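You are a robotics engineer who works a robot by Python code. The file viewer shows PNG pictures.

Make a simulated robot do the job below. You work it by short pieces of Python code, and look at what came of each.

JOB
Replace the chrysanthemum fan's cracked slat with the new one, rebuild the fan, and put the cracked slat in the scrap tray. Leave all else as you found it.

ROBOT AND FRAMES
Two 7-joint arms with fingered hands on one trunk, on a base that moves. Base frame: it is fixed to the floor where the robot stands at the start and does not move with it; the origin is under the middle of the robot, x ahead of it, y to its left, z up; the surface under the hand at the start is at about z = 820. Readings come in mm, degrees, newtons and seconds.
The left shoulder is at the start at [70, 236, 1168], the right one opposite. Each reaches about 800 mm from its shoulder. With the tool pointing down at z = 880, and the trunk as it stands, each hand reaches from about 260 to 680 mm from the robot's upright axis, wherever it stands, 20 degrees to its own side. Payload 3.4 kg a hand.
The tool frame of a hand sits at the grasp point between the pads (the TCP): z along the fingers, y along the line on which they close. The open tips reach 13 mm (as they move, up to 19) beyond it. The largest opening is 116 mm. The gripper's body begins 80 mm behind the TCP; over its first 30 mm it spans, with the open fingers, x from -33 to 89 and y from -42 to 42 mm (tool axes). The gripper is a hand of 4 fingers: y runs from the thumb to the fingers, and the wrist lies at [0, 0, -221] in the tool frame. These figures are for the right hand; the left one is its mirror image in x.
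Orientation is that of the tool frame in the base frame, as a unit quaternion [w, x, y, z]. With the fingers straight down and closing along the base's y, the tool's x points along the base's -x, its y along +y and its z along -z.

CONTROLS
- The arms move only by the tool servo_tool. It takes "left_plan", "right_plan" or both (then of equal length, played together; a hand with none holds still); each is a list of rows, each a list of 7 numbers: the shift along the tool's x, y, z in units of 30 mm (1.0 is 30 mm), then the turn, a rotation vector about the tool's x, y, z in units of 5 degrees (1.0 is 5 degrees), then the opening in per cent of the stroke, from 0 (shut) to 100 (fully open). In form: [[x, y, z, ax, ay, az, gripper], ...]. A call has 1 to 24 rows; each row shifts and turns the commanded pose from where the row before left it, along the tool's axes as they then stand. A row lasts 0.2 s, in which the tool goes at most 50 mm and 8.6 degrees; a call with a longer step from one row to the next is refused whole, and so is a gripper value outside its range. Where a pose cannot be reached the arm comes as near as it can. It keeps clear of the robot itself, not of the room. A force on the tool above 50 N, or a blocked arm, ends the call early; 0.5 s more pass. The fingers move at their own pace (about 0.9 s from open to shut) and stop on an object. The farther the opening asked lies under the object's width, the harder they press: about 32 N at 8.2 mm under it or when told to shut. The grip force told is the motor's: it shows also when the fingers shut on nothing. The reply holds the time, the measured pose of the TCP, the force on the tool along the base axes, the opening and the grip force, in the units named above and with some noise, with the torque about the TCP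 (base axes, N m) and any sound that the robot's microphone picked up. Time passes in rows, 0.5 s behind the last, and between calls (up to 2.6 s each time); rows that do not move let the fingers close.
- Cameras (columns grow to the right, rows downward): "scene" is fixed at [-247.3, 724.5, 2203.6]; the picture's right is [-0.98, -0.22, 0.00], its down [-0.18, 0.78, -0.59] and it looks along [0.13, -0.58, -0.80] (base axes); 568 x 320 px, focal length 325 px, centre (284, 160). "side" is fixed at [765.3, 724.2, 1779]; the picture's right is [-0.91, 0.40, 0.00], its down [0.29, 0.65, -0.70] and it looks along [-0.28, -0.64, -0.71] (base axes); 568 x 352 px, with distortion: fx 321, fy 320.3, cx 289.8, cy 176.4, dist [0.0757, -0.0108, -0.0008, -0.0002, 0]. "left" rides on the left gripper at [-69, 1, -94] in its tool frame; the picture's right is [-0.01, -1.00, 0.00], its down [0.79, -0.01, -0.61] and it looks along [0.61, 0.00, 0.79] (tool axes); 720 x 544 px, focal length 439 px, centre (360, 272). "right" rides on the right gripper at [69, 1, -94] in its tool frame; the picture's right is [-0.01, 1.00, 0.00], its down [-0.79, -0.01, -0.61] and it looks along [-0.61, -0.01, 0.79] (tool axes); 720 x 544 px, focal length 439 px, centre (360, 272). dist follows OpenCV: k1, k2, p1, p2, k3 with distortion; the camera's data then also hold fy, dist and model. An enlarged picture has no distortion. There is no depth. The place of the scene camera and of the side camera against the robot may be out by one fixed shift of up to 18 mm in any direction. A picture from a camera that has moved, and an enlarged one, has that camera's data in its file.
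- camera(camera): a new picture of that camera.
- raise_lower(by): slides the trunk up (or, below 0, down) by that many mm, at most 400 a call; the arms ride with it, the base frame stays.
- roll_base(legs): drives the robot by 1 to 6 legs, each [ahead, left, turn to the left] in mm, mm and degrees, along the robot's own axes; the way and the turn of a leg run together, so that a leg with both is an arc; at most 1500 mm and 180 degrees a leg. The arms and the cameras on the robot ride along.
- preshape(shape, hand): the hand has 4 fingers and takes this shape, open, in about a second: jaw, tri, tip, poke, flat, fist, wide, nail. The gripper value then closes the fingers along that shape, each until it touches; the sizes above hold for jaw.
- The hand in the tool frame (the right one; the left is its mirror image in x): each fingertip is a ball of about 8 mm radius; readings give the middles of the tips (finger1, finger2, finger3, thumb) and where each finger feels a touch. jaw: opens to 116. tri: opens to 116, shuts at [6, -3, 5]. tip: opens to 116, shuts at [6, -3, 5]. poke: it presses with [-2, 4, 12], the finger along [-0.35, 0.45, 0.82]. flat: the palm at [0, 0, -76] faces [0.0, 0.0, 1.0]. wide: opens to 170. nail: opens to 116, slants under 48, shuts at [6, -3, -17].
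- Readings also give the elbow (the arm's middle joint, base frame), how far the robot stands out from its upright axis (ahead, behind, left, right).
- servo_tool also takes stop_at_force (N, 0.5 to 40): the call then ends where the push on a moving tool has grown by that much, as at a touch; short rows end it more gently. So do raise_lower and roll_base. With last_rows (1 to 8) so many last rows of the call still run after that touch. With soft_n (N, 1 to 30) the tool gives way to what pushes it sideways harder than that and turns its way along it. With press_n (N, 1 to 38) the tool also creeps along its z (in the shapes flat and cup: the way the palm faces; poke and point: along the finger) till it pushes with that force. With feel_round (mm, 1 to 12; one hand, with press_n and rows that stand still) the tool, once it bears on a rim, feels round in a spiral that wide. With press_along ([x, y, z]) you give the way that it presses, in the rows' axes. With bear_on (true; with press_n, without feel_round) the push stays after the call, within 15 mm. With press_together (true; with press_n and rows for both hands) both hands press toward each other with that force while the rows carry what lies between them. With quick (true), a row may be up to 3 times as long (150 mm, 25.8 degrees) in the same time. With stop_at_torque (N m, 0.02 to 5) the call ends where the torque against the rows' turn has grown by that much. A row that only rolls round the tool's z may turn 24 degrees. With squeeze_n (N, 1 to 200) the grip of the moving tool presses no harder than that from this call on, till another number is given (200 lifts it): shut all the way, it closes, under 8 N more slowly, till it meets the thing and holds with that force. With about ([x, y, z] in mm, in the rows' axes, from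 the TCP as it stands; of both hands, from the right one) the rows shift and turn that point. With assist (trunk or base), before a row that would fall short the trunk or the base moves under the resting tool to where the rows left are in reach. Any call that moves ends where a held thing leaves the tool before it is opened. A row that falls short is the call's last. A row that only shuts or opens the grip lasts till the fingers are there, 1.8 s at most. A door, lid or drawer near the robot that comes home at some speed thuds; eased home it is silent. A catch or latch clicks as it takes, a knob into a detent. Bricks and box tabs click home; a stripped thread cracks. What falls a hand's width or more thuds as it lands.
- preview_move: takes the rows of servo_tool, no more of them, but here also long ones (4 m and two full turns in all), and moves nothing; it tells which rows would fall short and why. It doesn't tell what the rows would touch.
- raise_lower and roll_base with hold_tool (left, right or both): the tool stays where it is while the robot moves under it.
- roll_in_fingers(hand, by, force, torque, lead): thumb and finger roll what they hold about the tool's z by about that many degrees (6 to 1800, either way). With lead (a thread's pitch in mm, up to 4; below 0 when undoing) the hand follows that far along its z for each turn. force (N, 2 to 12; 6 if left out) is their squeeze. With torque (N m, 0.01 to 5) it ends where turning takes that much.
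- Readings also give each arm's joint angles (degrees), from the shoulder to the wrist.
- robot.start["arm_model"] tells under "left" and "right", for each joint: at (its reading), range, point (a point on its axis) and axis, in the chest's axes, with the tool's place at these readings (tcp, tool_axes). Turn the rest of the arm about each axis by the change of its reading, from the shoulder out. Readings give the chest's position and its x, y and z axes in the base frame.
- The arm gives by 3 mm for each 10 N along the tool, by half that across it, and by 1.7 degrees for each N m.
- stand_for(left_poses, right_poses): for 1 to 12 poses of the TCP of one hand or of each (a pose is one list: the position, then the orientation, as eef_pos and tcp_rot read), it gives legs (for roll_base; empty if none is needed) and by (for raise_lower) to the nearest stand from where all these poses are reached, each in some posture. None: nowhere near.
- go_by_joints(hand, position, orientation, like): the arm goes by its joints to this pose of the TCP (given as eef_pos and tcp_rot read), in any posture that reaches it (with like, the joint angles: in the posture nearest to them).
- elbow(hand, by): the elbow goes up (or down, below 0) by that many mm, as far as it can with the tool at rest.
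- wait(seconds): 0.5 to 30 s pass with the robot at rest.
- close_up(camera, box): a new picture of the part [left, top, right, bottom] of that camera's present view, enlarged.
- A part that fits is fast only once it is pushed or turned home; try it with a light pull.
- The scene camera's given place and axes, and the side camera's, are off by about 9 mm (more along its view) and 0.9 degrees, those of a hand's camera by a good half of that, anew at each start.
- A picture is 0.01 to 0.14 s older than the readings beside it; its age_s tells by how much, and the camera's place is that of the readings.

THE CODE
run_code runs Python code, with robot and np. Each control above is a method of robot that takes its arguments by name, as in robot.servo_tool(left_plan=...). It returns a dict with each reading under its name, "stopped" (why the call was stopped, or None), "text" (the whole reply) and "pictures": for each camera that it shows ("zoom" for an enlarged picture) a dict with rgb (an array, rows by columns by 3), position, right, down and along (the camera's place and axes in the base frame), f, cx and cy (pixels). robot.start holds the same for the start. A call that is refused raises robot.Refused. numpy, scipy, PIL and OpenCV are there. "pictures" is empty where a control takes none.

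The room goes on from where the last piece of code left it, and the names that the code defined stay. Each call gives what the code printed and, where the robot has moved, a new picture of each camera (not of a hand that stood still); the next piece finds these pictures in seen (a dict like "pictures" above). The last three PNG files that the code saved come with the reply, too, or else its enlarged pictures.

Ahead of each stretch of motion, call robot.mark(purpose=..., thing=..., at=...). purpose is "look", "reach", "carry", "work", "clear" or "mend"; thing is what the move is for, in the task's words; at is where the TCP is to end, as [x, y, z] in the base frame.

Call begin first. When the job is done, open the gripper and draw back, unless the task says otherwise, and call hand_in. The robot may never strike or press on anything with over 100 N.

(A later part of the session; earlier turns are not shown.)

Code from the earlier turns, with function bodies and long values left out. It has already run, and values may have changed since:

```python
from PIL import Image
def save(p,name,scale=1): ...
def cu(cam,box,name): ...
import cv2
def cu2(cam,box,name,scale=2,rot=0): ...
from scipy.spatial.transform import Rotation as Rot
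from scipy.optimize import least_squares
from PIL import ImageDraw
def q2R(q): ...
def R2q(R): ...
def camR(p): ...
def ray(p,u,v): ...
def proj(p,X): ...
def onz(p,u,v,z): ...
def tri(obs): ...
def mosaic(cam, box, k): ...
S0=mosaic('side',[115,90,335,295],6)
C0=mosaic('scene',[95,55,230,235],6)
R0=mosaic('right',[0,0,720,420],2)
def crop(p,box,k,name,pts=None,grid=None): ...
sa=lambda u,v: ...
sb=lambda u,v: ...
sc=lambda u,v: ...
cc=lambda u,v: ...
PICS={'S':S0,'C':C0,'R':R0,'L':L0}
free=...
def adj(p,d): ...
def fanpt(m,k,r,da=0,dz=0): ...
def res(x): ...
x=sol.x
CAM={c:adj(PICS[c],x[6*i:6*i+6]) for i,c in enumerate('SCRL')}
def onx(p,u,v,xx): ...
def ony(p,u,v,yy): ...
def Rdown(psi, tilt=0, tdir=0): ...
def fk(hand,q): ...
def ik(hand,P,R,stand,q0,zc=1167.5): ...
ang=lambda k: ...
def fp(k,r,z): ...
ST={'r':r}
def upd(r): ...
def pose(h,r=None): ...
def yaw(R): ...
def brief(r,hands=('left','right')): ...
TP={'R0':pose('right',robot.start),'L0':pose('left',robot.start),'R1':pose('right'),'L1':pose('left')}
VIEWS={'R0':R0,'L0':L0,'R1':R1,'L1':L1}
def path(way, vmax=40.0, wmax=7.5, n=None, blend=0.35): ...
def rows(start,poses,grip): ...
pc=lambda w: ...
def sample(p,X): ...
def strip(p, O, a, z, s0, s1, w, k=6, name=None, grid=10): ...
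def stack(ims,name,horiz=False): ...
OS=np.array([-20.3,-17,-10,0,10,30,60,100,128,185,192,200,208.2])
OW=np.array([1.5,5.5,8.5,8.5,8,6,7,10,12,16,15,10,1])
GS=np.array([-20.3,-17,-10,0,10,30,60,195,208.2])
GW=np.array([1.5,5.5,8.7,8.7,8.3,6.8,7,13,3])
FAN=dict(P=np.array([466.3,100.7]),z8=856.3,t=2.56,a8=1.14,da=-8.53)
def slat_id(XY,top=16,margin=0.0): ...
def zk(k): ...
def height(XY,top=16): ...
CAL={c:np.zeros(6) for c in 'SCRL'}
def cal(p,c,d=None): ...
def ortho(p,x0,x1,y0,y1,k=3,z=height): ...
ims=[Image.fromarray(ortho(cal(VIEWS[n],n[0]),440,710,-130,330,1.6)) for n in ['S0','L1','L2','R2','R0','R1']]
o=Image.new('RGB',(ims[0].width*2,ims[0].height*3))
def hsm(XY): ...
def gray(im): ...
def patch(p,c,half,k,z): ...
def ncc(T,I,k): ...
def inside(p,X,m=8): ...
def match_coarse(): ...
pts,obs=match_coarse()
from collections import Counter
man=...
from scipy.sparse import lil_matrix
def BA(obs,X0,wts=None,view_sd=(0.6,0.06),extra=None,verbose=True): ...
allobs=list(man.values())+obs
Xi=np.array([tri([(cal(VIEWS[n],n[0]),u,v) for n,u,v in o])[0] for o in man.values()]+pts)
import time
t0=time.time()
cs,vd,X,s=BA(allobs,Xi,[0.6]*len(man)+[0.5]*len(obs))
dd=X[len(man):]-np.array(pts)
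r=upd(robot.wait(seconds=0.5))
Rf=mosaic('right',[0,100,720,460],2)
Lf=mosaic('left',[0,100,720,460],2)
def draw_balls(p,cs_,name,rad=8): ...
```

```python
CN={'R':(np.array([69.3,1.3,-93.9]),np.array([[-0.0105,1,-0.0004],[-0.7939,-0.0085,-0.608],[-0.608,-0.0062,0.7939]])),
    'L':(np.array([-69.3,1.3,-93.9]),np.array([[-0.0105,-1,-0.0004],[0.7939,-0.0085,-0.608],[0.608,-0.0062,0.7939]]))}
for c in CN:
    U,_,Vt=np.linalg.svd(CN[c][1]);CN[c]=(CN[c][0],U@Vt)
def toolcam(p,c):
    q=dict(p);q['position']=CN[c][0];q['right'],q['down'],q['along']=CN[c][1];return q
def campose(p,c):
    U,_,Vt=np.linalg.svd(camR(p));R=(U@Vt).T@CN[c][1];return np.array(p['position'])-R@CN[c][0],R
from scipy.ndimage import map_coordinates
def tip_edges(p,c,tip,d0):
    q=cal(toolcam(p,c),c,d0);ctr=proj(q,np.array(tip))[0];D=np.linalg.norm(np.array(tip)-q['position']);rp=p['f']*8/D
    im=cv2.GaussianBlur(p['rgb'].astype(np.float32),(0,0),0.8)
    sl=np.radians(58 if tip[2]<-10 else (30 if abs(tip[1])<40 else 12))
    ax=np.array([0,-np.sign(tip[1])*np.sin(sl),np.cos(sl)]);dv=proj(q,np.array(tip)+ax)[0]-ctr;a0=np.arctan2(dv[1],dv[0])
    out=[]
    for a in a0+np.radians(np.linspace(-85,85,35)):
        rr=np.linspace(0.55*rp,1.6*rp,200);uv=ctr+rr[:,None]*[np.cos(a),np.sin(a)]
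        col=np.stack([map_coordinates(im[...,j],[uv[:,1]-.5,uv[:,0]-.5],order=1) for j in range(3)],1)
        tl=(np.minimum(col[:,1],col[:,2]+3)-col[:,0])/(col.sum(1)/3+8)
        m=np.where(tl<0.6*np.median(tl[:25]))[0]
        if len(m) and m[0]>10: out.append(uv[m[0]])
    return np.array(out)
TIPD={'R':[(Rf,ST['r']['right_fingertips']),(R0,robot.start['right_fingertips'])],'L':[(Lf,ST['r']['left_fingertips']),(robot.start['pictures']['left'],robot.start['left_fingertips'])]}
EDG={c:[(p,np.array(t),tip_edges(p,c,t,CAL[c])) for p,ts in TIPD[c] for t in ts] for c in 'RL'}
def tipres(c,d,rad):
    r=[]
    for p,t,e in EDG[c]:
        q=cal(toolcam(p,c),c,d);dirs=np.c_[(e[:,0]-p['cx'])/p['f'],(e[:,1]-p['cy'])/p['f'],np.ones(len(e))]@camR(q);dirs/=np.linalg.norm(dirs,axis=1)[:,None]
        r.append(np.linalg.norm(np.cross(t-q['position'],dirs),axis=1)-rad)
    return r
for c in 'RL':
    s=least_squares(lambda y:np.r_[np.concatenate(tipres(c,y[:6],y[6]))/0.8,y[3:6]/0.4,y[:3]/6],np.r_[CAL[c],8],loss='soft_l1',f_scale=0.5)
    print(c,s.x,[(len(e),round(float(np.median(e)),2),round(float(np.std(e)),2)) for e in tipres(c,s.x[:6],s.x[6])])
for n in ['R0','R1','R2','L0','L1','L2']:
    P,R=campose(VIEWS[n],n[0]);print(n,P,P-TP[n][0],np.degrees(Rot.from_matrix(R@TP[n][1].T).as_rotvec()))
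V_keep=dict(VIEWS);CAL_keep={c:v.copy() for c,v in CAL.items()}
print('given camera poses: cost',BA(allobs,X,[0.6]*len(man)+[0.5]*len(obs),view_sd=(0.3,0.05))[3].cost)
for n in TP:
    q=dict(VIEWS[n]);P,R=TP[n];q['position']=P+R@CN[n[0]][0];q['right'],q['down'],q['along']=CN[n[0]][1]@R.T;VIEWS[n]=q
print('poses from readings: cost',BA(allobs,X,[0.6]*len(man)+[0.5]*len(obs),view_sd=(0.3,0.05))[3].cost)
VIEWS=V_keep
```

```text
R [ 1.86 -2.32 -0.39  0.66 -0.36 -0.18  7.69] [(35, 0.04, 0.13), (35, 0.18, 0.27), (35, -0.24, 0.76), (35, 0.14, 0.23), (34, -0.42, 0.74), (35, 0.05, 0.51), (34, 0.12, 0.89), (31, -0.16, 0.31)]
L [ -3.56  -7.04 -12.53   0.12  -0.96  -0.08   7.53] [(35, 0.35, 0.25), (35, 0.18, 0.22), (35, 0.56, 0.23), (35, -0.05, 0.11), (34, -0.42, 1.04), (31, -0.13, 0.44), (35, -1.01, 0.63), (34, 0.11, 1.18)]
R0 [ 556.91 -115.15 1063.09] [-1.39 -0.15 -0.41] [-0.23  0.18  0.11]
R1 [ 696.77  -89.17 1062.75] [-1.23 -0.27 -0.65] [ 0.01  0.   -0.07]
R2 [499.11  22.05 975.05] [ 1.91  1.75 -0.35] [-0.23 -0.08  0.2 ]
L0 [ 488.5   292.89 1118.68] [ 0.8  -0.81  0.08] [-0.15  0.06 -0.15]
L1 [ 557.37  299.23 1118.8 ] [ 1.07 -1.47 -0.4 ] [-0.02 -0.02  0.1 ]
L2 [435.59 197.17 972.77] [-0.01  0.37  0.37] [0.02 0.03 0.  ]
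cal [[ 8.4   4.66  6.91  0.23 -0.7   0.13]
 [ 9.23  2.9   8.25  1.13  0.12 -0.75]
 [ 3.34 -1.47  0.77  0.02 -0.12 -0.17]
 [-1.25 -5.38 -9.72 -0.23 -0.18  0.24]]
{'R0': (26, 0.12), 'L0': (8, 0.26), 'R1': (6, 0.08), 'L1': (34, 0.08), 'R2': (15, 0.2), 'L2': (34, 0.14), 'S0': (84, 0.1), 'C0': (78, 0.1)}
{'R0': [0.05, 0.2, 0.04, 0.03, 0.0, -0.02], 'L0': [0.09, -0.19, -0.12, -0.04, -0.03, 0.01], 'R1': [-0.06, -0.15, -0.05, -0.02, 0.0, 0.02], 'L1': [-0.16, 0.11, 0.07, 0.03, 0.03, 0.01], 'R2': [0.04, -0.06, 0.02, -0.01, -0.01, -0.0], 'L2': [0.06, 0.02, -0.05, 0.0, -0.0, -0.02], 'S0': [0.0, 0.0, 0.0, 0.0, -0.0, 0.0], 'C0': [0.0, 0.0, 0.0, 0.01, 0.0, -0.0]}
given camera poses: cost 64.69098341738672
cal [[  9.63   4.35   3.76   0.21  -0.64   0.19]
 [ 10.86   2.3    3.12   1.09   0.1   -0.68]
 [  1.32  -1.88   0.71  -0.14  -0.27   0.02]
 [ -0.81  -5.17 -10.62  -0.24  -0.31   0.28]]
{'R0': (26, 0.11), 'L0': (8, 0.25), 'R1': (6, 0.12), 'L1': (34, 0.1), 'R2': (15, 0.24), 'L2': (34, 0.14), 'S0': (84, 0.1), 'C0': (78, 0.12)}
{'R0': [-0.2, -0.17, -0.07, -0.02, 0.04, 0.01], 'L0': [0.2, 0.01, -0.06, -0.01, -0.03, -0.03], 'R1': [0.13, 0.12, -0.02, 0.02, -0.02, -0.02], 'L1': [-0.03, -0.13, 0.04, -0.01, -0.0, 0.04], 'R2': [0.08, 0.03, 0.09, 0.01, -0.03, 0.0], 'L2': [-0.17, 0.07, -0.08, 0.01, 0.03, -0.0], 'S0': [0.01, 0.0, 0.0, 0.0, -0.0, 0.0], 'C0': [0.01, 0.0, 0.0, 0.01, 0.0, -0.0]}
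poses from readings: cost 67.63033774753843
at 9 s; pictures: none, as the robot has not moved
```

```python
cs,vd,X,s=BA(allobs,X,[0.6]*len(man)+[0.5]*len(obs),view_sd=(1.2,0.12),verbose=False)
for c,v in zip('SCRL',cs): CAL[c]=v.copy()
print(cs);MAN=dict(zip(man,X));print(MAN['cap'],MAN['b1'],MAN['b2'],MAN['b3'],MAN['b4'],MAN['b5'])
CV={n:cal(VIEWS[n],n[0],CAL[n[0]]+vd[n]) for n in VIEWS}
def circ(c,r,n=48):
    th=np.linspace(0,2*np.pi,n,endpoint=False);return np.array(c)+r*np.c_[np.cos(th),np.sin(th),0*th]
def around(p,X,half_mm,size,pts=None,grid=None):
    uv=proj(p,X)[0];h=half_mm*p['f']/np.linalg.norm(np.array(X)-p['position']);h=int(round(h))
    l,t=int(round(uv[0]))-h,int(round(uv[1]))-h
    return crop(p,[l,t,l+2*h,t+2*h],size/(2*h),None,None if pts is None else proj(p,np.vstack(pts)),grid)
cx,cy,cz=MAN['cap']
cc_=[circ([cx,cy,cz],9.5),circ([cx,cy,cz-9],9.5),circ([cx,cy,cz-15],8)]
ims=[around(CV[n],[cx,cy,cz-6],22,480,cc_) for n in ['R2','L2','L0','L1','S0','C0']]
o=Image.new('RGB',(1440,960))
for i,im in enumerate(ims): o.paste(im,((i%3)*480,(i//3)*480))
o.save('a.png')
ims=[]
for c in 'RL':
    for p,t,e in EDG[c]:
        m=e.mean(0);h=int(p['f']*0.11);ims.append(crop(p,[m[0]-h,m[1]-h,m[0]+h,m[1]+h],340/(2*h),None,e))
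o=Image.new('RGB',(1360,1360))
for i,im in enumerate(ims): o.paste(im,((i%4)*340,(i//4)*340))
o.save('b.png')
```

```text
[[ 9.91  5.86  9.61  0.19 -0.61  0.12]
 [ 9.07  4.96 11.03  1.04  0.12 -0.72]
 [ 3.43 -2.26  1.42 -0.04 -0.09 -0.09]
 [-0.8  -5.13 -7.52 -0.26 -0.23  0.25]]
[467.9  103.61 891.  ] [428.15 300.69 830.74] [450.78 323.79 830.5 ] [518.27 336.29 831.29] [439.56 -96.27 832.96] [ 462.89 -118.79  830.17]
at 9 s; pictures: a.png, b.png
```

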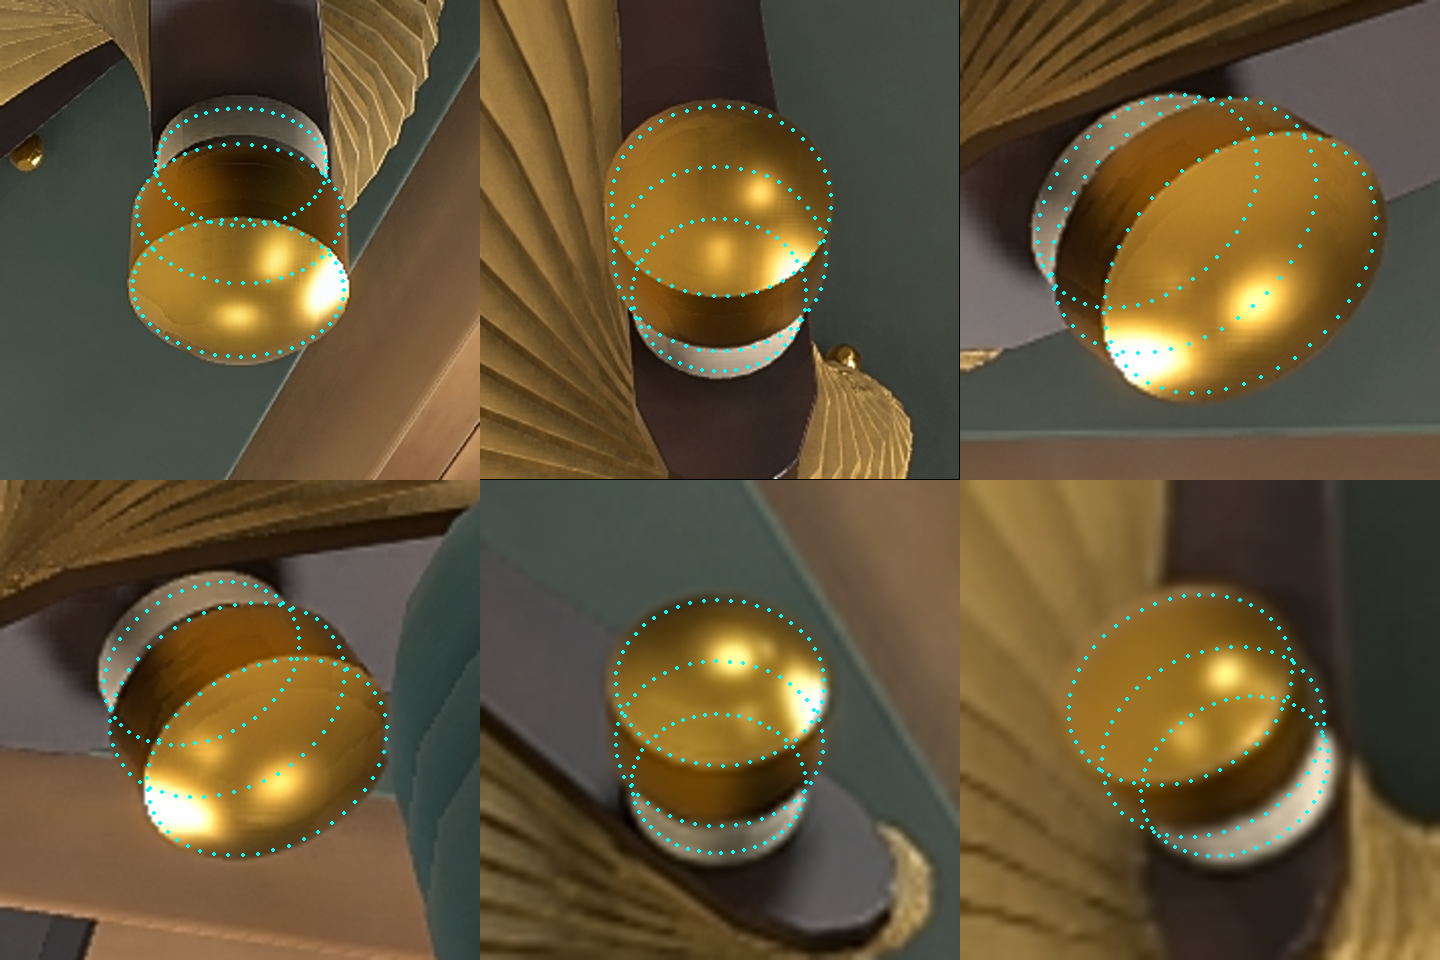

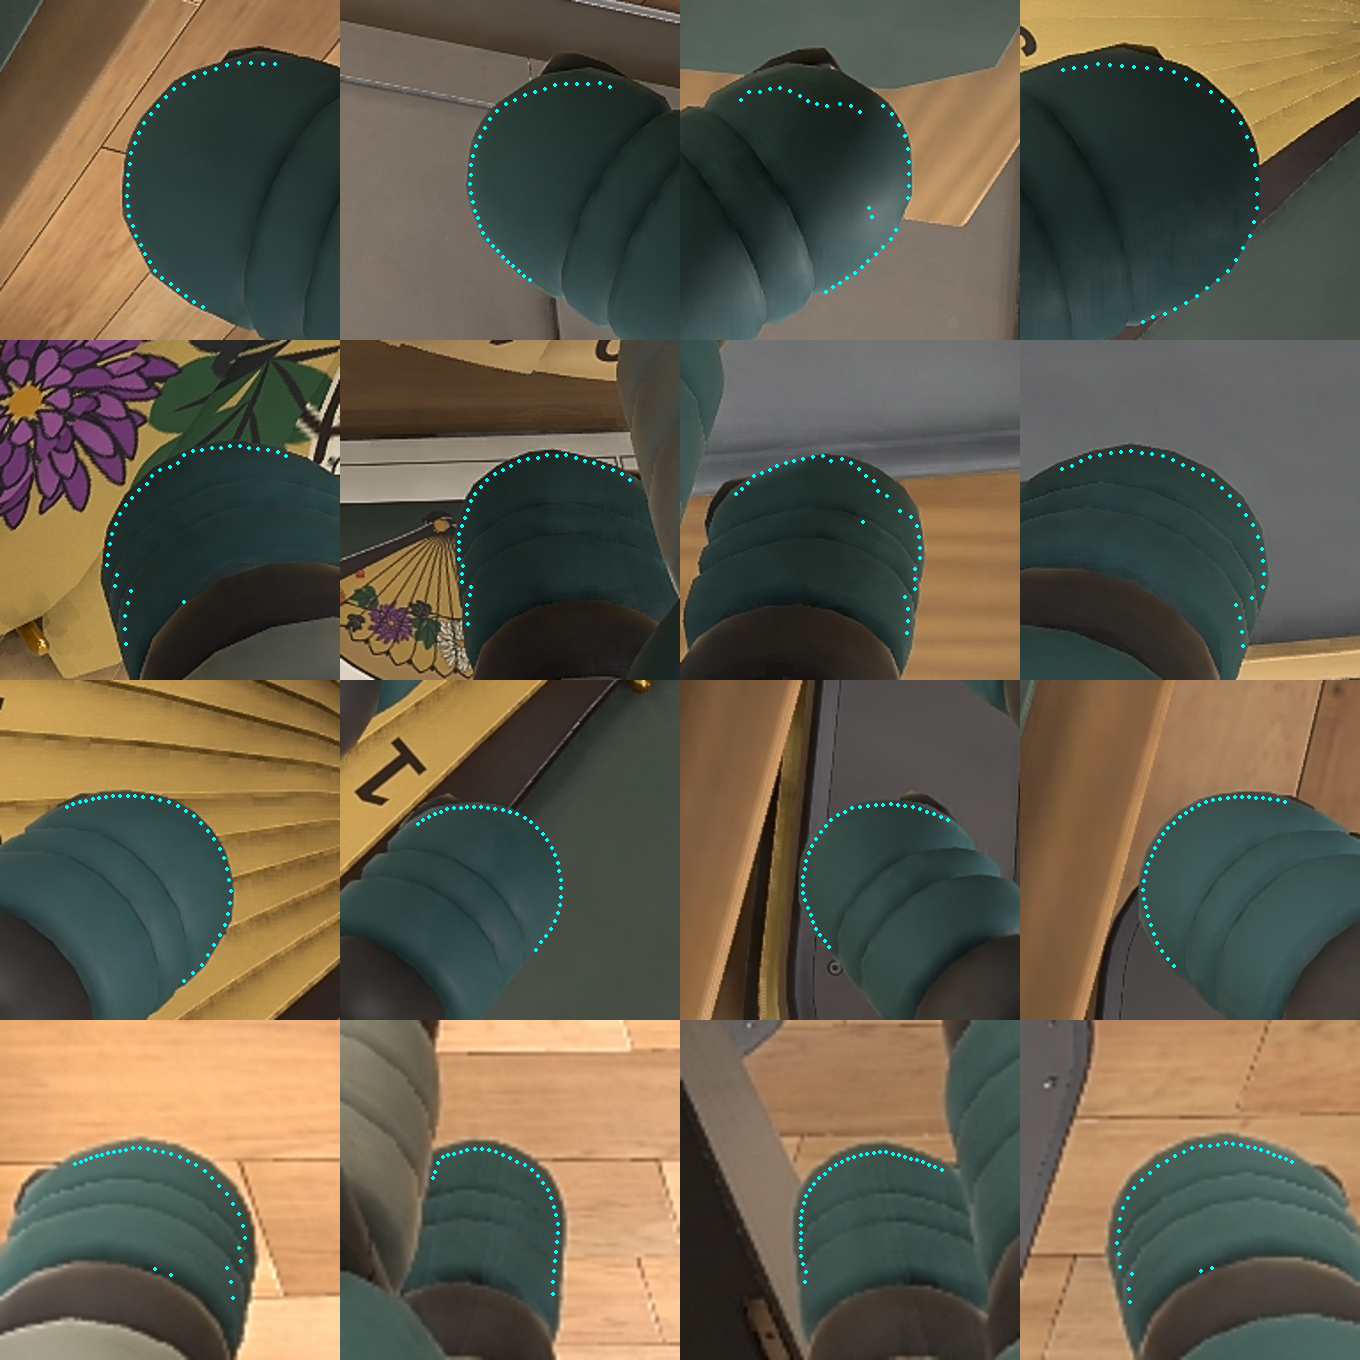

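```python
def tip_edges(p,c,tip,d0,span=70,tol=0.17):
    q=cal(toolcam(p,c),c,d0);tip=np.array(tip);v=tip-q['position'];D=np.linalg.norm(v);v/=D
    im=cv2.GaussianBlur(np.sqrt(p['rgb'].astype(np.float32)),(0,0),0.8)
    sl=np.radians(58 if tip[2]<-10 else (30 if abs(tip[1])<40 else 12))
    ax=np.array([0,-np.sign(tip[1])*np.sin(sl),np.cos(sl)]);e1=ax-v*(ax@v);e1/=np.linalg.norm(e1);e2=np.cross(v,e1)
    out=[]
    for a in np.radians(np.linspace(-span,span,31)):
        rr=np.linspace(8*(1-tol),8*(1+tol),80);uv=proj(q,tip+rr[:,None]*(np.cos(a)*e1+np.sin(a)*e2))
        col=np.stack([map_coordinates(im[...,j],[uv[:,1]-.5,uv[:,0]-.5],order=1) for j in range(3)],1)
        g=np.linalg.norm(col[4:]-col[:-4],axis=1);i=np.argmax(g)
        if 1<i<len(g)-2: out.append(uv[i+2])
    return np.array(out)
HE={'R':np.array([1.86,-2.32,-0.39,0.66,-0.36,-0.18]),'L':np.array([-3.56,-7.04,-12.53,0.12,-0.96,-0.08])}
for it in range(3):
    EDG={c:[(p,np.array(t),tip_edges(p,c,t,HE[c],70 if j==0 else 35)) for j,(p,ts) in enumerate(TIPD[c]) for t in ts] for c in 'RL'}
    for c in 'RL':
        s=least_squares(lambda y:np.r_[np.concatenate(tipres(c,y[:6],y[6]))/0.6,(y[3:6]-CAL[c][3:])/0.15,y[:3]/8],np.r_[HE[c],8],loss='soft_l1',f_scale=0.4)
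        HE[c]=s.x[:6]
        if it==2: print(c,s.x,[(len(e),round(float(np.median(e)),2),round(float(np.std(e)),2)) for e in tipres(c,s.x[:6],s.x[6])])
print(CAL)
def truepose(pc_,c):
    # TCP pose from a calibrated camera pose, with the camera's seat on the hand from the fingertips
    q=cal(toolcam(pc_,c),c,HE[c]);R=camR(pc_).T@camR(q);return np.array(pc_['position'])-R@q['position'],R
for n in ['R0','R1','R2','L0','L1','L2']:
    P,R=truepose(CV[n],n[0]);print(n,P,P-TP[n][0],np.degrees(Rot.from_matrix(R@TP[n][1].T).as_rotvec()))
```

```text
R [ 1.93 -1.52 -0.3   0.43 -0.32 -0.27  8.08] [(31, -0.03, 0.19), (31, 0.29, 0.25), (31, 0.46, 0.44), (31, 0.14, 0.15), (30, -0.02, 0.46), (30, -0.11, 0.23), (31, -0.05, 0.09), (31, -0.26, 0.07)]
L [ -1.46  -6.29 -12.65  -0.28  -0.28   0.19   8.24] [(31, 0.4, 0.37), (31, -0.05, 0.18), (31, 0.46, 0.38), (28, -0.31, 0.42), (31, -0.13, 0.12), (31, 0.06, 0.16), (24, -0.84, 0.36), (31, 0.3, 0.11)]
{'S': array([ 9.91,  5.86,  9.61,  0.19, -0.61,  0.12]), 'C': array([ 9.07,  4.96, 11.03,  1.04,  0.12, -0.72]), 'R': array([ 3.43, -2.26,  1.42, -0.04, -0.09, -0.09]), 'L': array([-0.8 , -5.13, -7.52, -0.26, -0.23,  0.25])}
R0 [ 556.95 -114.11 1060.87] [-1.35  0.89 -2.63] [-0.53  0.64  0.07]
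R1 [ 695.96  -88.42 1060.32] [-2.04  0.48 -3.08] [-0.38  0.43 -0.04]
R2 [497.42  21.68 972.15] [ 0.22  1.38 -3.25] [-0.56 -0.49  0.16]
L0 [ 485.3   292.   1115.08] [-2.4  -1.7  -3.52] [-0.08  0.03 -0.07]
L1 [ 553.48  298.36 1115.55] [-2.82 -2.34 -3.65] [0.07 0.04 0.14]
L2 [435.06 196.75 968.25] [-0.54 -0.05 -4.15] [ 0.06 -0.02  0.05]
at 9 s; pictures: none, as the robot has not moved
```

```python
FAN['P']=MAN['cap'][:2].copy();FAN['z8']=854.6
def slatpt(k,s,t=0,dz=0):
    a=np.radians(FAN['a8']+FAN['da']*(k-8));return np.array([FAN['P'][0]+s*np.cos(a)-t*np.sin(a),FAN['P'][1]+s*np.sin(a)+t*np.cos(a),zk(k)+dz])
KP=[]
for k in range(1,16):
    for s_ in (87,128,138,148,158,168,178,188):
        w=np.interp(s_,OS,OW);pitch=s_*0.149
        KP.append((k,slatpt(k,s_,w-pitch/2),4.5 if s_<100 else 6,False))
    KP.append((k,slatpt(k,222,0,-FAN['t']),7,True))
def match_fine(views,K=4,search=3.0):
    obs=[];pts=[];meta=[]
    for k,Xp,half,jig in KP:
        cand=[]
        for n,p in views.items():
            if inside(p,Xp+np.array([[half,half,0],[-half,half,0],[half,-half,0],[-half,-half,0]])): cand.append(n)
        half=int(half)+1
        T=patch(views['S0'],Xp,half,K,Xp[2])
        if gray(T).std()<12: continue
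        o=[('S0',*proj(views['S0'],Xp)[0])]
        for n in cand:
            if n=='S0': continue
            d,sc_=ncc(T,patch(views[n],Xp,half+3,K,Xp[2]),K)
            if sc_>0.75: o.append((n,*proj(views[n],Xp+np.r_[d,0])[0]))
        if len(o)>2: obs.append(o);pts.append(Xp);meta.append((k,half,jig))
    return np.array(pts),obs,meta
pts2,obs2,meta=match_fine(CV);print(len(pts2),Counter(n for o in obs2 for n,_,_ in o))
cs,vd,X2,s=BA(list(man.values())+obs2,np.vstack([np.array(list(MAN.values())),pts2]),[0.6]*len(man)+[0.7]*len(obs2),view_sd=(1.2,0.12))
for c,v in zip('SCRL',cs): CAL[c]=v.copy()
CV={n:cal(VIEWS[n],n[0],CAL[n[0]]+vd[n]) for n in VIEWS};MAN=dict(zip(man,X2));Xk=X2[len(man):]
kk=np.array([m[0]-m[2] for m in meta]);good=np.array([len(o)>=4 for o in obs2])
A=np.c_[np.ones(len(kk)),kk-8,(Xk[:,0]-600)/100]
f_=least_squares(lambda b:(A@b-Xk[:,2])[good],[855,2.5,0],loss='soft_l1',f_scale=0.2);print(f_.x,np.median(np.abs(f_.fun)),MAN['cap'])
for k in range(1,16): print(k,(Xk[(kk==k)&good,2]-zk(k)).round(1))
```

```text
111 Counter({'S0': 111, 'C0': 101, 'L2': 71, 'L1': 58, 'R0': 57, 'R2': 47, 'R1': 13, 'L0': 2})
cal [[11.97  3.83  9.65  0.28 -0.51  0.07]
 [11.94  6.1  12.78  1.02  0.24 -0.78]
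 [ 3.32 -2.68  1.26  0.12 -0.12 -0.04]
 [-0.95 -5.3  -8.03 -0.22 -0.26  0.24]]
{'R0': (59, 0.05), 'L0': (8, 0.22), 'R1': (13, 0.06), 'L1': (58, 0.04), 'R2': (53, 0.04), 'L2': (74, 0.04), 'S0': (130, 0.04), 'C0': (117, 0.06)}
{'R0': [0.02, 0.18, 0.34, 0.03, 0.02, -0.04], 'L0': [0.12, -0.62, -0.41, -0.04, -0.04, 0.04], 'R1': [-0.07, -0.12, -0.29, -0.02, -0.03, 0.06], 'L1': [-0.34, -0.22, 0.19, 0.04, 0.0, 0.01], 'R2': [0.57, -0.49, 0.16, 0.01, 0.0, -0.02], 'L2': [0.07, -0.01, -1.06, -0.02, 0.0, -0.02], 'S0': [0.1, 0.03, 0.08, 0.01, -0.02, 0.0], 'C0': [0.1, 0.05, 0.11, 0.03, 0.01, -0.02]}
[855.24   2.38   0.31] 0.0622961950705303 [467.98 103.55 891.31]
1 [2.1]
2 [1.9]
3 []
4 [1.3 1.3 1.3 1.3 1.3]
5 [1.1 1.2 1.1 1.2 1.2 1.2 1.2]
6 [0.9 0.9 1.2 1.  0.9 1.  1.1]
7 [0.8 0.7 0.8 0.7 0.8 0.9 0.9 1. ]
8 [0.6 0.6 0.6 0.6 0.7 1. ]
9 [0.3 0.4 0.4 0.5 0.5 0.5 0.6 0.7 0.9]
10 [0.1 0.2 0.2 0.3 0.4 0.7]
11 [-0.2  0.   0.1  0.1  0.2  0.3  0.3  0.6]
12 [-0.4 -0.3 -0.1 -0.   0. ]
13 [-0.6 -0.3]
14 [-0.7]
15 [-0.9]
at 9 s; pictures: none, as the robot has not moved
```

```python
A=np.c_[np.ones(len(kk)),kk-8,(Xk[:,0]-520)/100]
tl=np.arctan(f_.x[2]/100);Rl=Rot.from_rotvec([0,tl,0]).as_matrix();c0=np.array([520,100,860.]);DZ=np.array([0,0,3.2])
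lev=lambda Y:(np.asarray(Y)-c0)@Rl.T+c0+DZ
Xl=lev(Xk);f2=least_squares(lambda b:(A@b-Xl[:,2])[good],[855,2.5,0],loss='soft_l1',f_scale=0.2);print(f2.x)
FAN['z8']=f2.x[0];FAN['t']=2.4;MAN={n:lev(P) for n,P in MAN.items()};FAN['P']=MAN['cap'][:2].copy()
def levcam(p):
    q=dict(p);q['position']=lev(p['position'])
    for k in ['right','down','along']: q[k]=Rl@np.array(p[k])
    return q
CV={n:levcam(p) for n,p in CV.items()}
KEY=[]
for o,Xp,m in zip(obs2,Xl,meta):
    Xp=Xp.copy();zz=zk(m[0]-m[2])
    if abs(Xp[2]-zz)>0.7: continue
    Xp[2]=zz
    def qual(n):
        v=Xp-CV[n]['position'];D=np.linalg.norm(v);return CV[n]['f']/D*(abs(v[2])/D)**1.5
    n=max([a for a,_,_ in o],key=qual)
    KEY.append(dict(k=m[0],jig=m[2],X=Xp,half=m[1],T=patch(CV[n],Xp,m[1],5,Xp[2]),src=n))
print(len(KEY),Counter(k['src'] for k in KEY),FAN,MAN['cap'])
def locate(p,c,top=16,d0=None,verbose=True,searches=(6,2),thr=0.72):
    d=(CAL[c] if d0 is None else d0).copy()
    base=dict(p);base['position']=np.array(p['position'])+DZ
    prior=d.copy()
    for srch in searches:
        q=cal(base,c,d);Xs=[];UV=[];W=[]
        for K in KEY:
            if K['k']>top and not K['jig']: continue
            h=K['half']
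            if not inside(q,K['X']+np.array([[h,h,0],[-h,h,0],[h,-h,0],[-h,-h,0]]),3): continue
            e,s_=ncc(K['T'],patch(q,K['X'],h+srch,5,K['X'][2]),5)
            if s_>thr: Xs.append(K['X']);UV.append(proj(q,K['X']+np.r_[e,0])[0])
        if len(Xs)<4: print('locate: only',len(Xs));return cal(base,c,d),d,0
        Xs=np.array(Xs);UV=np.array(UV);D=np.linalg.norm(Xs-q['position'],axis=1)[:,None]/p['f']
        fn=lambda y:np.r_[((proj(cal(base,c,y),Xs)-UV)*D).ravel()/0.1,(y-prior)/[3,3,3,.25,.25,.25]]
        s=least_squares(fn,d,loss='soft_l1');s=least_squares(fn,s.x,loss='cauchy');d=s.x
    e=np.linalg.norm(s.fun[:-6].reshape(-1,2),axis=1)*0.1
    if verbose: print('locate',c,'n',len(Xs),'inl',(e<0.25).sum(),'med %.2f'%np.median(e),'d',d-CAL[c])
    return cal(base,c,d),d,int((e<0.25).sum())
for n in ['R2','L2','L1','R0']:
    q,d,_=locate(VIEWS[n],n[0]);P,R=truepose(q,n[0]);print(n,q['position']-CV[n]['position'],P,P-TP[n][0],np.degrees(Rot.from_matrix(R@TP[n][1].T).as_rotvec()))
# slat directions from the sharp views
ims=[]
for k in (16,15,12,9):
    ims.append(strip(CV['L2' if k<13 else 'S0'],FAN['P'],FAN['a8']+FAN['da']*(k-8),zk(k)+(1.6 if k==16 else 0),-30,220,22))
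ims.append(strip(CV['R2'],FAN['P'],FAN['a8']+FAN['da']*8,zk(15)+4,-30,220,22))
stack(ims,'a.png')
```

```text
[858.19   2.38   0.  ]
109 Counter({'L2': 36, 'R0': 26, 'R2': 20, 'L1': 19, 'R1': 7, 'L0': 1}) {'P': array([468.08, 103.55]), 'z8': np.float64(858.1894055630904), 't': 2.4, 'a8': 1.14, 'da': -8.53} [468.08 103.55 894.67]
locate R n 48 inl 45 med 0.02 d [ 0.15 -0.63  0.08  0.05 -0.08 -0.13]
R2 [-0.13  0.03 -0.03] [497.97  21.45 975.42] [0.77 1.15 0.02] [-0.4  -0.33  0.17]
locate L n 71 inl 71 med 0.04 d [-0.76 -0.68 -1.59  0.1  -0.21  0.07]
L2 [ 0.21 -0.19  0.4 ] [435.48 196.82 972.9 ] [-0.12  0.02  0.5 ] [0.1  0.28 0.05]
locate L n 57 inl 54 med 0.05 d [-1.04 -2.72 -0.33  0.4  -0.08 -0.08]
L1 [ 1.01  1.11 -0.75] [ 555.31  299.25 1118.19] [-0.99 -1.45 -1.01] [-0.16  0.42  0.11]
locate R n 59 inl 58 med 0.03 d [-0.19  0.63  1.16 -0.11 -0.04 -0.06]
R0 [-0.07 -0.22 -0.48] [ 557.45 -114.3  1063.3 ] [-0.85  0.7  -0.2 ] [-0.46  0.6   0.15]
at 9 s; pictures: a.png
```

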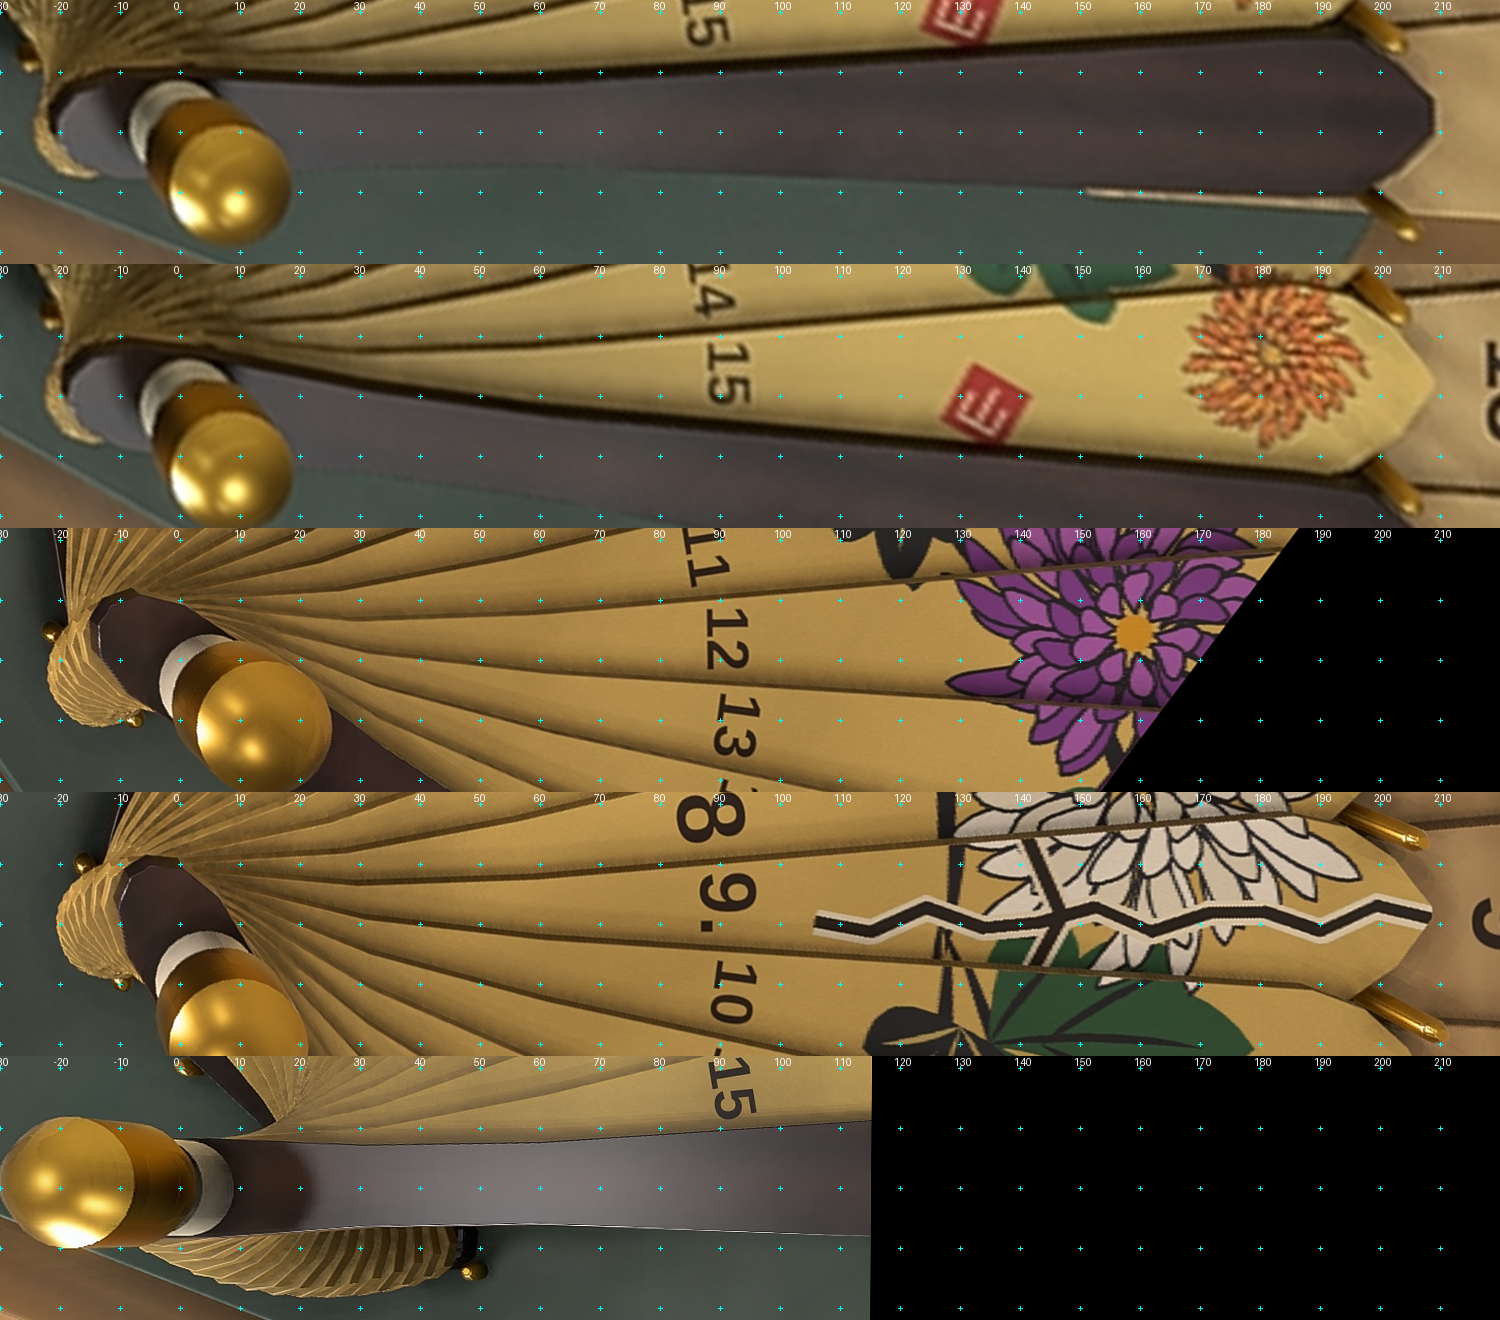

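```python
FAN['a8']=1.57;FAN['da']=-8.5
def sang(k): return FAN['a8']+FAN['da']*(k-8)
ZG=zk(15)+3.8
def move(left=None,right=None,gl=None,gr=None,n=None,vmax=40.,wmax=7.5,hold=0,show=True,**kw):
    ways={h:[pose(h)]+list(w) for h,w in (('left',left),('right',right)) if w is not None}
    if n is None: n=max(len(path(w,vmax,wmax)) for w in ways.values())
    plans={}
    for h,w in ways.items():
        ps=path(w,vmax,wmax,n=n);g={'left':gl,'right':gr}[h]
        if g is None: g=GR[h]
        g=np.interp(np.linspace(0,1,n+1)[1:],np.linspace(0,1,len(g)),g) if np.ndim(g) else np.full(n,g)
        GR[h]=float(g[-1]);plans[h+'_plan']=rows(w[0],ps,g)+[[0]*6+[GR[h]]]*hold
    r=upd(robot.servo_tool(**plans,**kw))
    if show: brief(r,tuple(ways))
    return r
GR={'left':pc(45),'right':pc(32)}
RLc=Rdown(108,60,108);CAPG=np.r_[FAN['P'],890.2];PLc=CAPG-RLc@np.array([19,0,4.3])
PH=slatpt(16,73,4);PH[2]=879
robot.mark(purpose='reach',thing='top guard, to hold the fan down, and the cap',at=PH.tolist())
r=move(left=[(PLc-RLc[:,2]*40+[0,0,4],RLc)],right=[(PH+[3,-6,25],Rdown(sang(16)+360,3,293)),(PH,Rdown(sang(16)+360))],gl=pc(40),gr=[pc(20),0,0],n=8)
print(PH,PLc-RLc[:,2]*40+[0,0,4])
```

```text
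t 11.1 stopped None
  left [458.3 131.4 932.1] yaw 107.45 z [0.261, -0.822, -0.507] F [-0.2, 0.6, -0.5] T [0.02, 0.04, 0.04] w 39.0 g 0.1
    tips [[-18.7, 27.9, 5.3], [18.6, 28.4, 4.8], [19.2, -26.5, 4.8], [-18.4, -28.2, 4.3]] q [67.2, 87.5, -92.4, 127.9, 137.4, -37.1, 8.4]
  right [502.4  40.7 879.5] yaw -66.59 z [-0.002, -0.003, -1.0] F [-0.3, -0.1, -0.6] T [0.0, -0.01, 0.04] w 0.2 g 32.0
    tips [[19.8, 5.6, -16.9], [-19.0, 3.9, -18.9], [-18.9, -5.1, -19.2], [19.1, -4.9, -19.5]] q [77.2, 9.7, -89.4, 96.0, -102.7, 89.9, 73.0]
  | left joints allow a turn about the tool's z of: [180.0, -160.0]
  | right joints allow a turn about the tool's z of: [100.0, -240.0]
[500.94  38.24 879.  ] [459.16 131.   932.8 ]
at 11 s; pictures: scene, right, left, side
```

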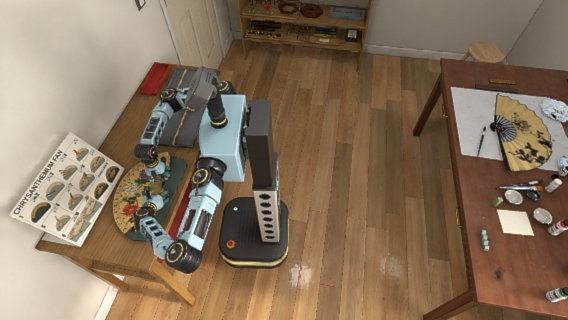

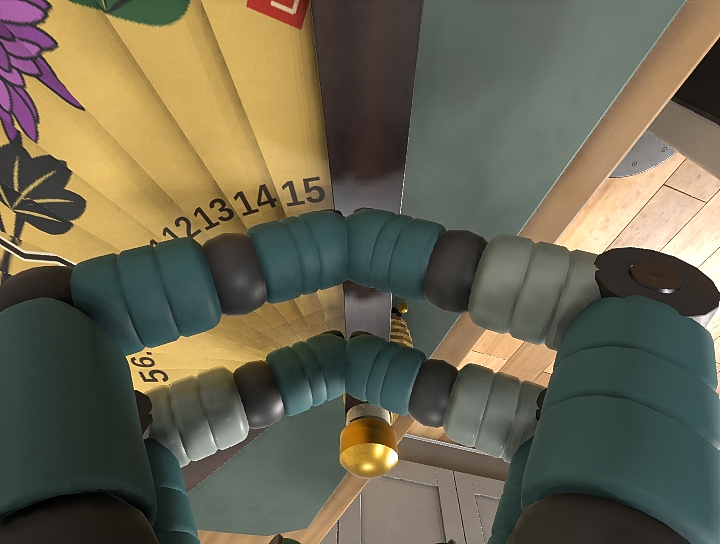

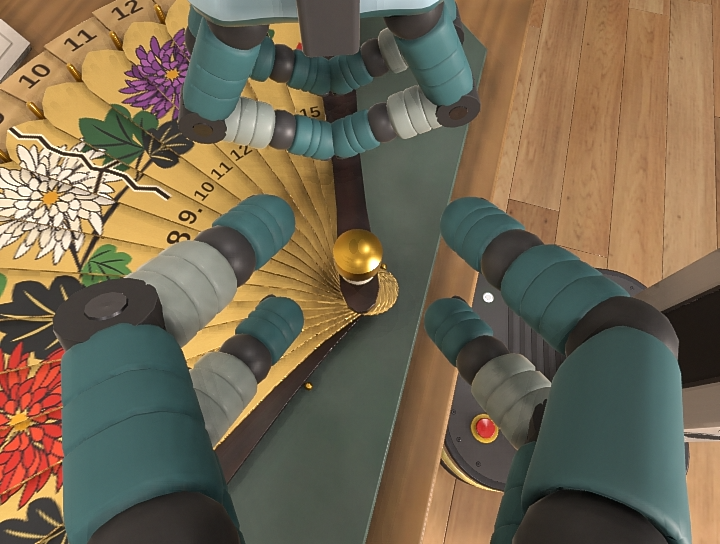

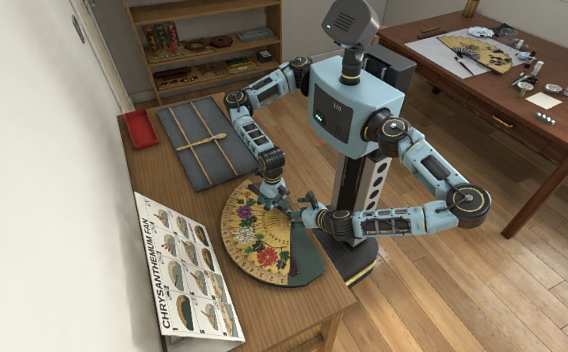

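```python
def look(h,box=None,k=2,top=16,verbose=True,**kw):
    c=h[0].upper();p=mosaic(h,box or [0,0,720,544],k)
    q,d,n=locate(p,c,top,verbose=verbose,**kw);P,R=truepose(q,c);Pc,Rc=campose(p,c);Pr,Rr=pose(h)
    if verbose: print(h,'model',P,'yaw %.2f'%yaw(R),'| -read',P-Pr,np.degrees(Rot.from_matrix(R@Rr.T).as_rotvec()),'| given-read',Pc-Pr,np.degrees(Rot.from_matrix(Rc@Rr.T).as_rotvec()))
    q['raw']=p;return q,P,R
qR,PRm,RRm=look('right');qL,PLm,RLm=look('left')
print('cap in left tool',RLm.T@(CAPG-PLm))
cx,cy,cz=MAN['cap'];cc_=[circ([cx,cy,cz],9.7),circ([cx,cy,ZG],8)]
stack([around(qR,[cx,cy,cz-6],22,600,cc_),around(qL,[cx,cy,cz-6],22,600,cc_)],'a.png',True)
z1=cu2('right',[290,190,410,280],'b.png',1.5);z2=cu2('left',[270,90,400,190],'c.png',1.5)
```

```text
locate R n 4 inl 4 med 0.03 d [-0.37  0.72 -0.05 -0.04 -0.09  0.08]
right model [501.36  40.76 879.99] yaw -66.37 | -read [-1.04  0.06  0.49] [-0.28 -0.62  0.22] | given-read [-0.33  0.37 -0.83] [-0.07 -0.22  0.03]
locate L n 44 inl 41 med 0.04 d [-1.61 -2.13 -1.44  0.29 -0.18  0.12]
left model [457.53 130.83 932.9 ] yaw 107.76 | -read [-0.77 -0.57  0.8 ] [0.18 0.18 0.11] | given-read [-1.93  0.66  0.38] [-0.09 -0.12  0.02]
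cap in left tool [21.84  1.8  46.89]
at 11 s; pictures: a.png, b.png, c.png
```

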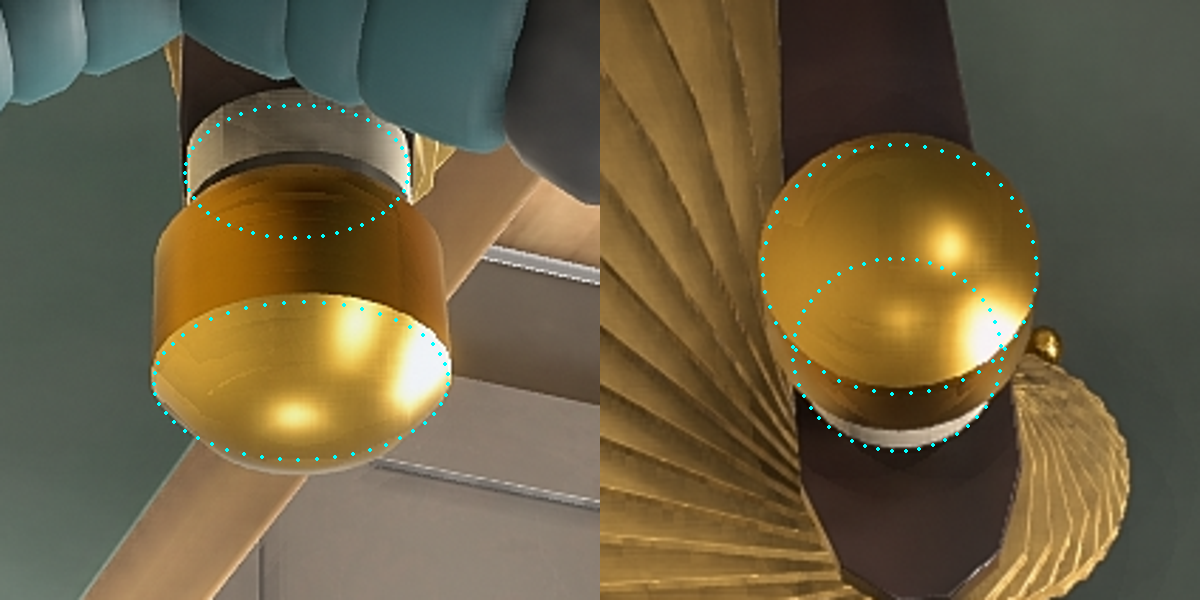

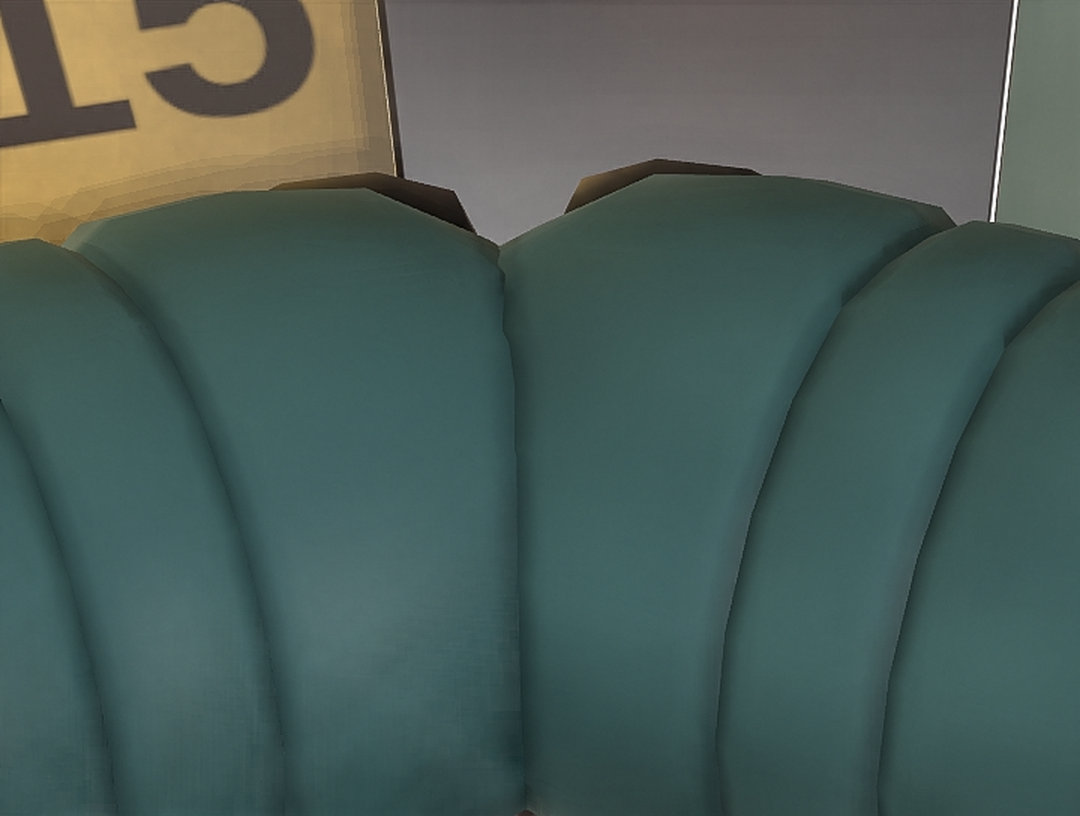

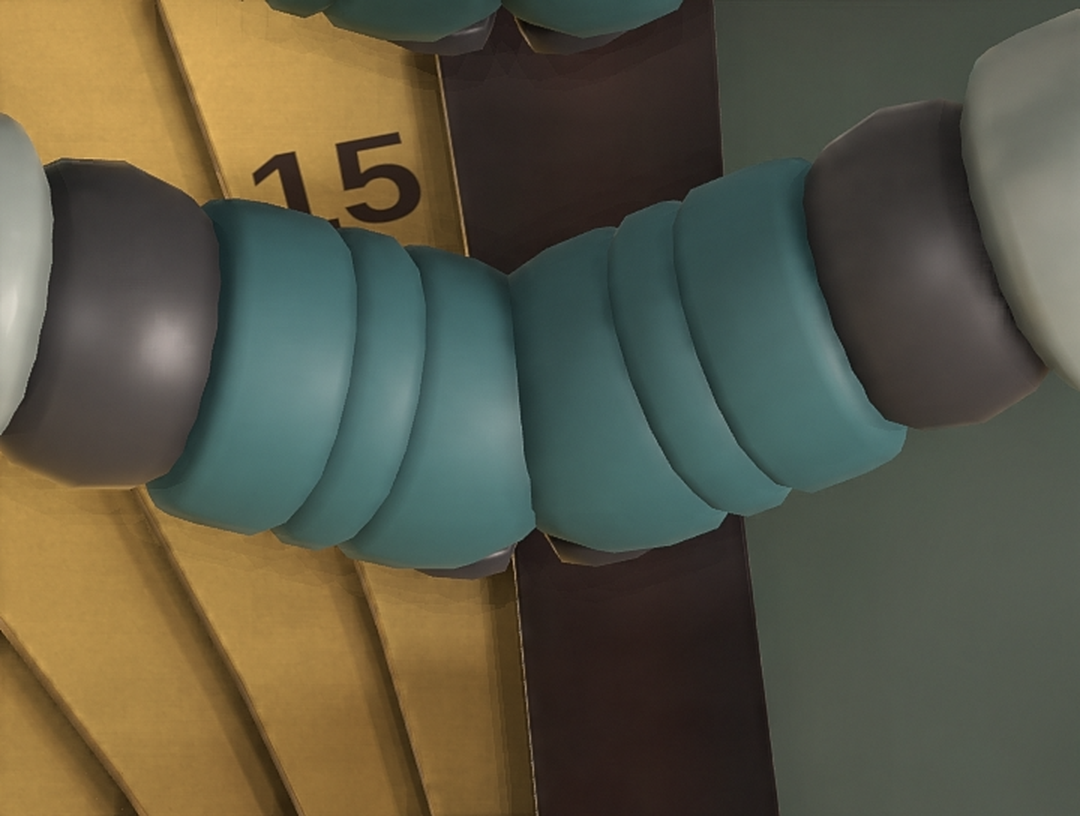

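```python
robot.mark(purpose='work',thing='top guard: hold the fan down',at=[497,39,870])
r=upd(robot.servo_tool(right_plan=[[0,3/30,2/30,0,0,0,0],[0,2/30,2/30,0,0,0,0]]+[[0]*7]*6,press_n=14,bear_on=True));brief(r)
```

```text
t 12.8 stopped None
  left [457.8 131.  931.9] yaw 107.29 z [0.263, -0.821, -0.506] F [0.2, -0.4, 0.9] T [-0.02, -0.01, 0.01] w 39.0 g 0.0
    tips [[-18.7, 27.9, 5.3], [18.6, 28.4, 4.8], [19.2, -26.5, 4.8], [-18.4, -28.2, 4.3]] q [67.1, 87.3, -92.4, 127.7, 137.5, -37.1, 8.3]
  right [497.1  38.6 864.7] yaw -66.65 z [0.002, -0.001, -1.0] F [-0.3, -0.7, 16.4] T [-0.03, -0.01, -0.08] w 0.2 g 31.6
    tips [[18.9, 3.8, -19.7], [-19.0, 0.5, -22.9], [-19.4, -4.2, -19.8], [19.4, -0.6, -23.0]] q [76.0, 9.8, -90.8, 96.4, -104.3, 88.5, 73.6]
  | left_mean force: [-0.1, 0.07, 0.11]
  | right_mean force: [0.25, -0.49, 11.88]
  | right_still pressing with: 14
  | right joints allow a turn about the tool's z of: [100.0, -240.0]
at 13 s; pictures: scene, right, side
```

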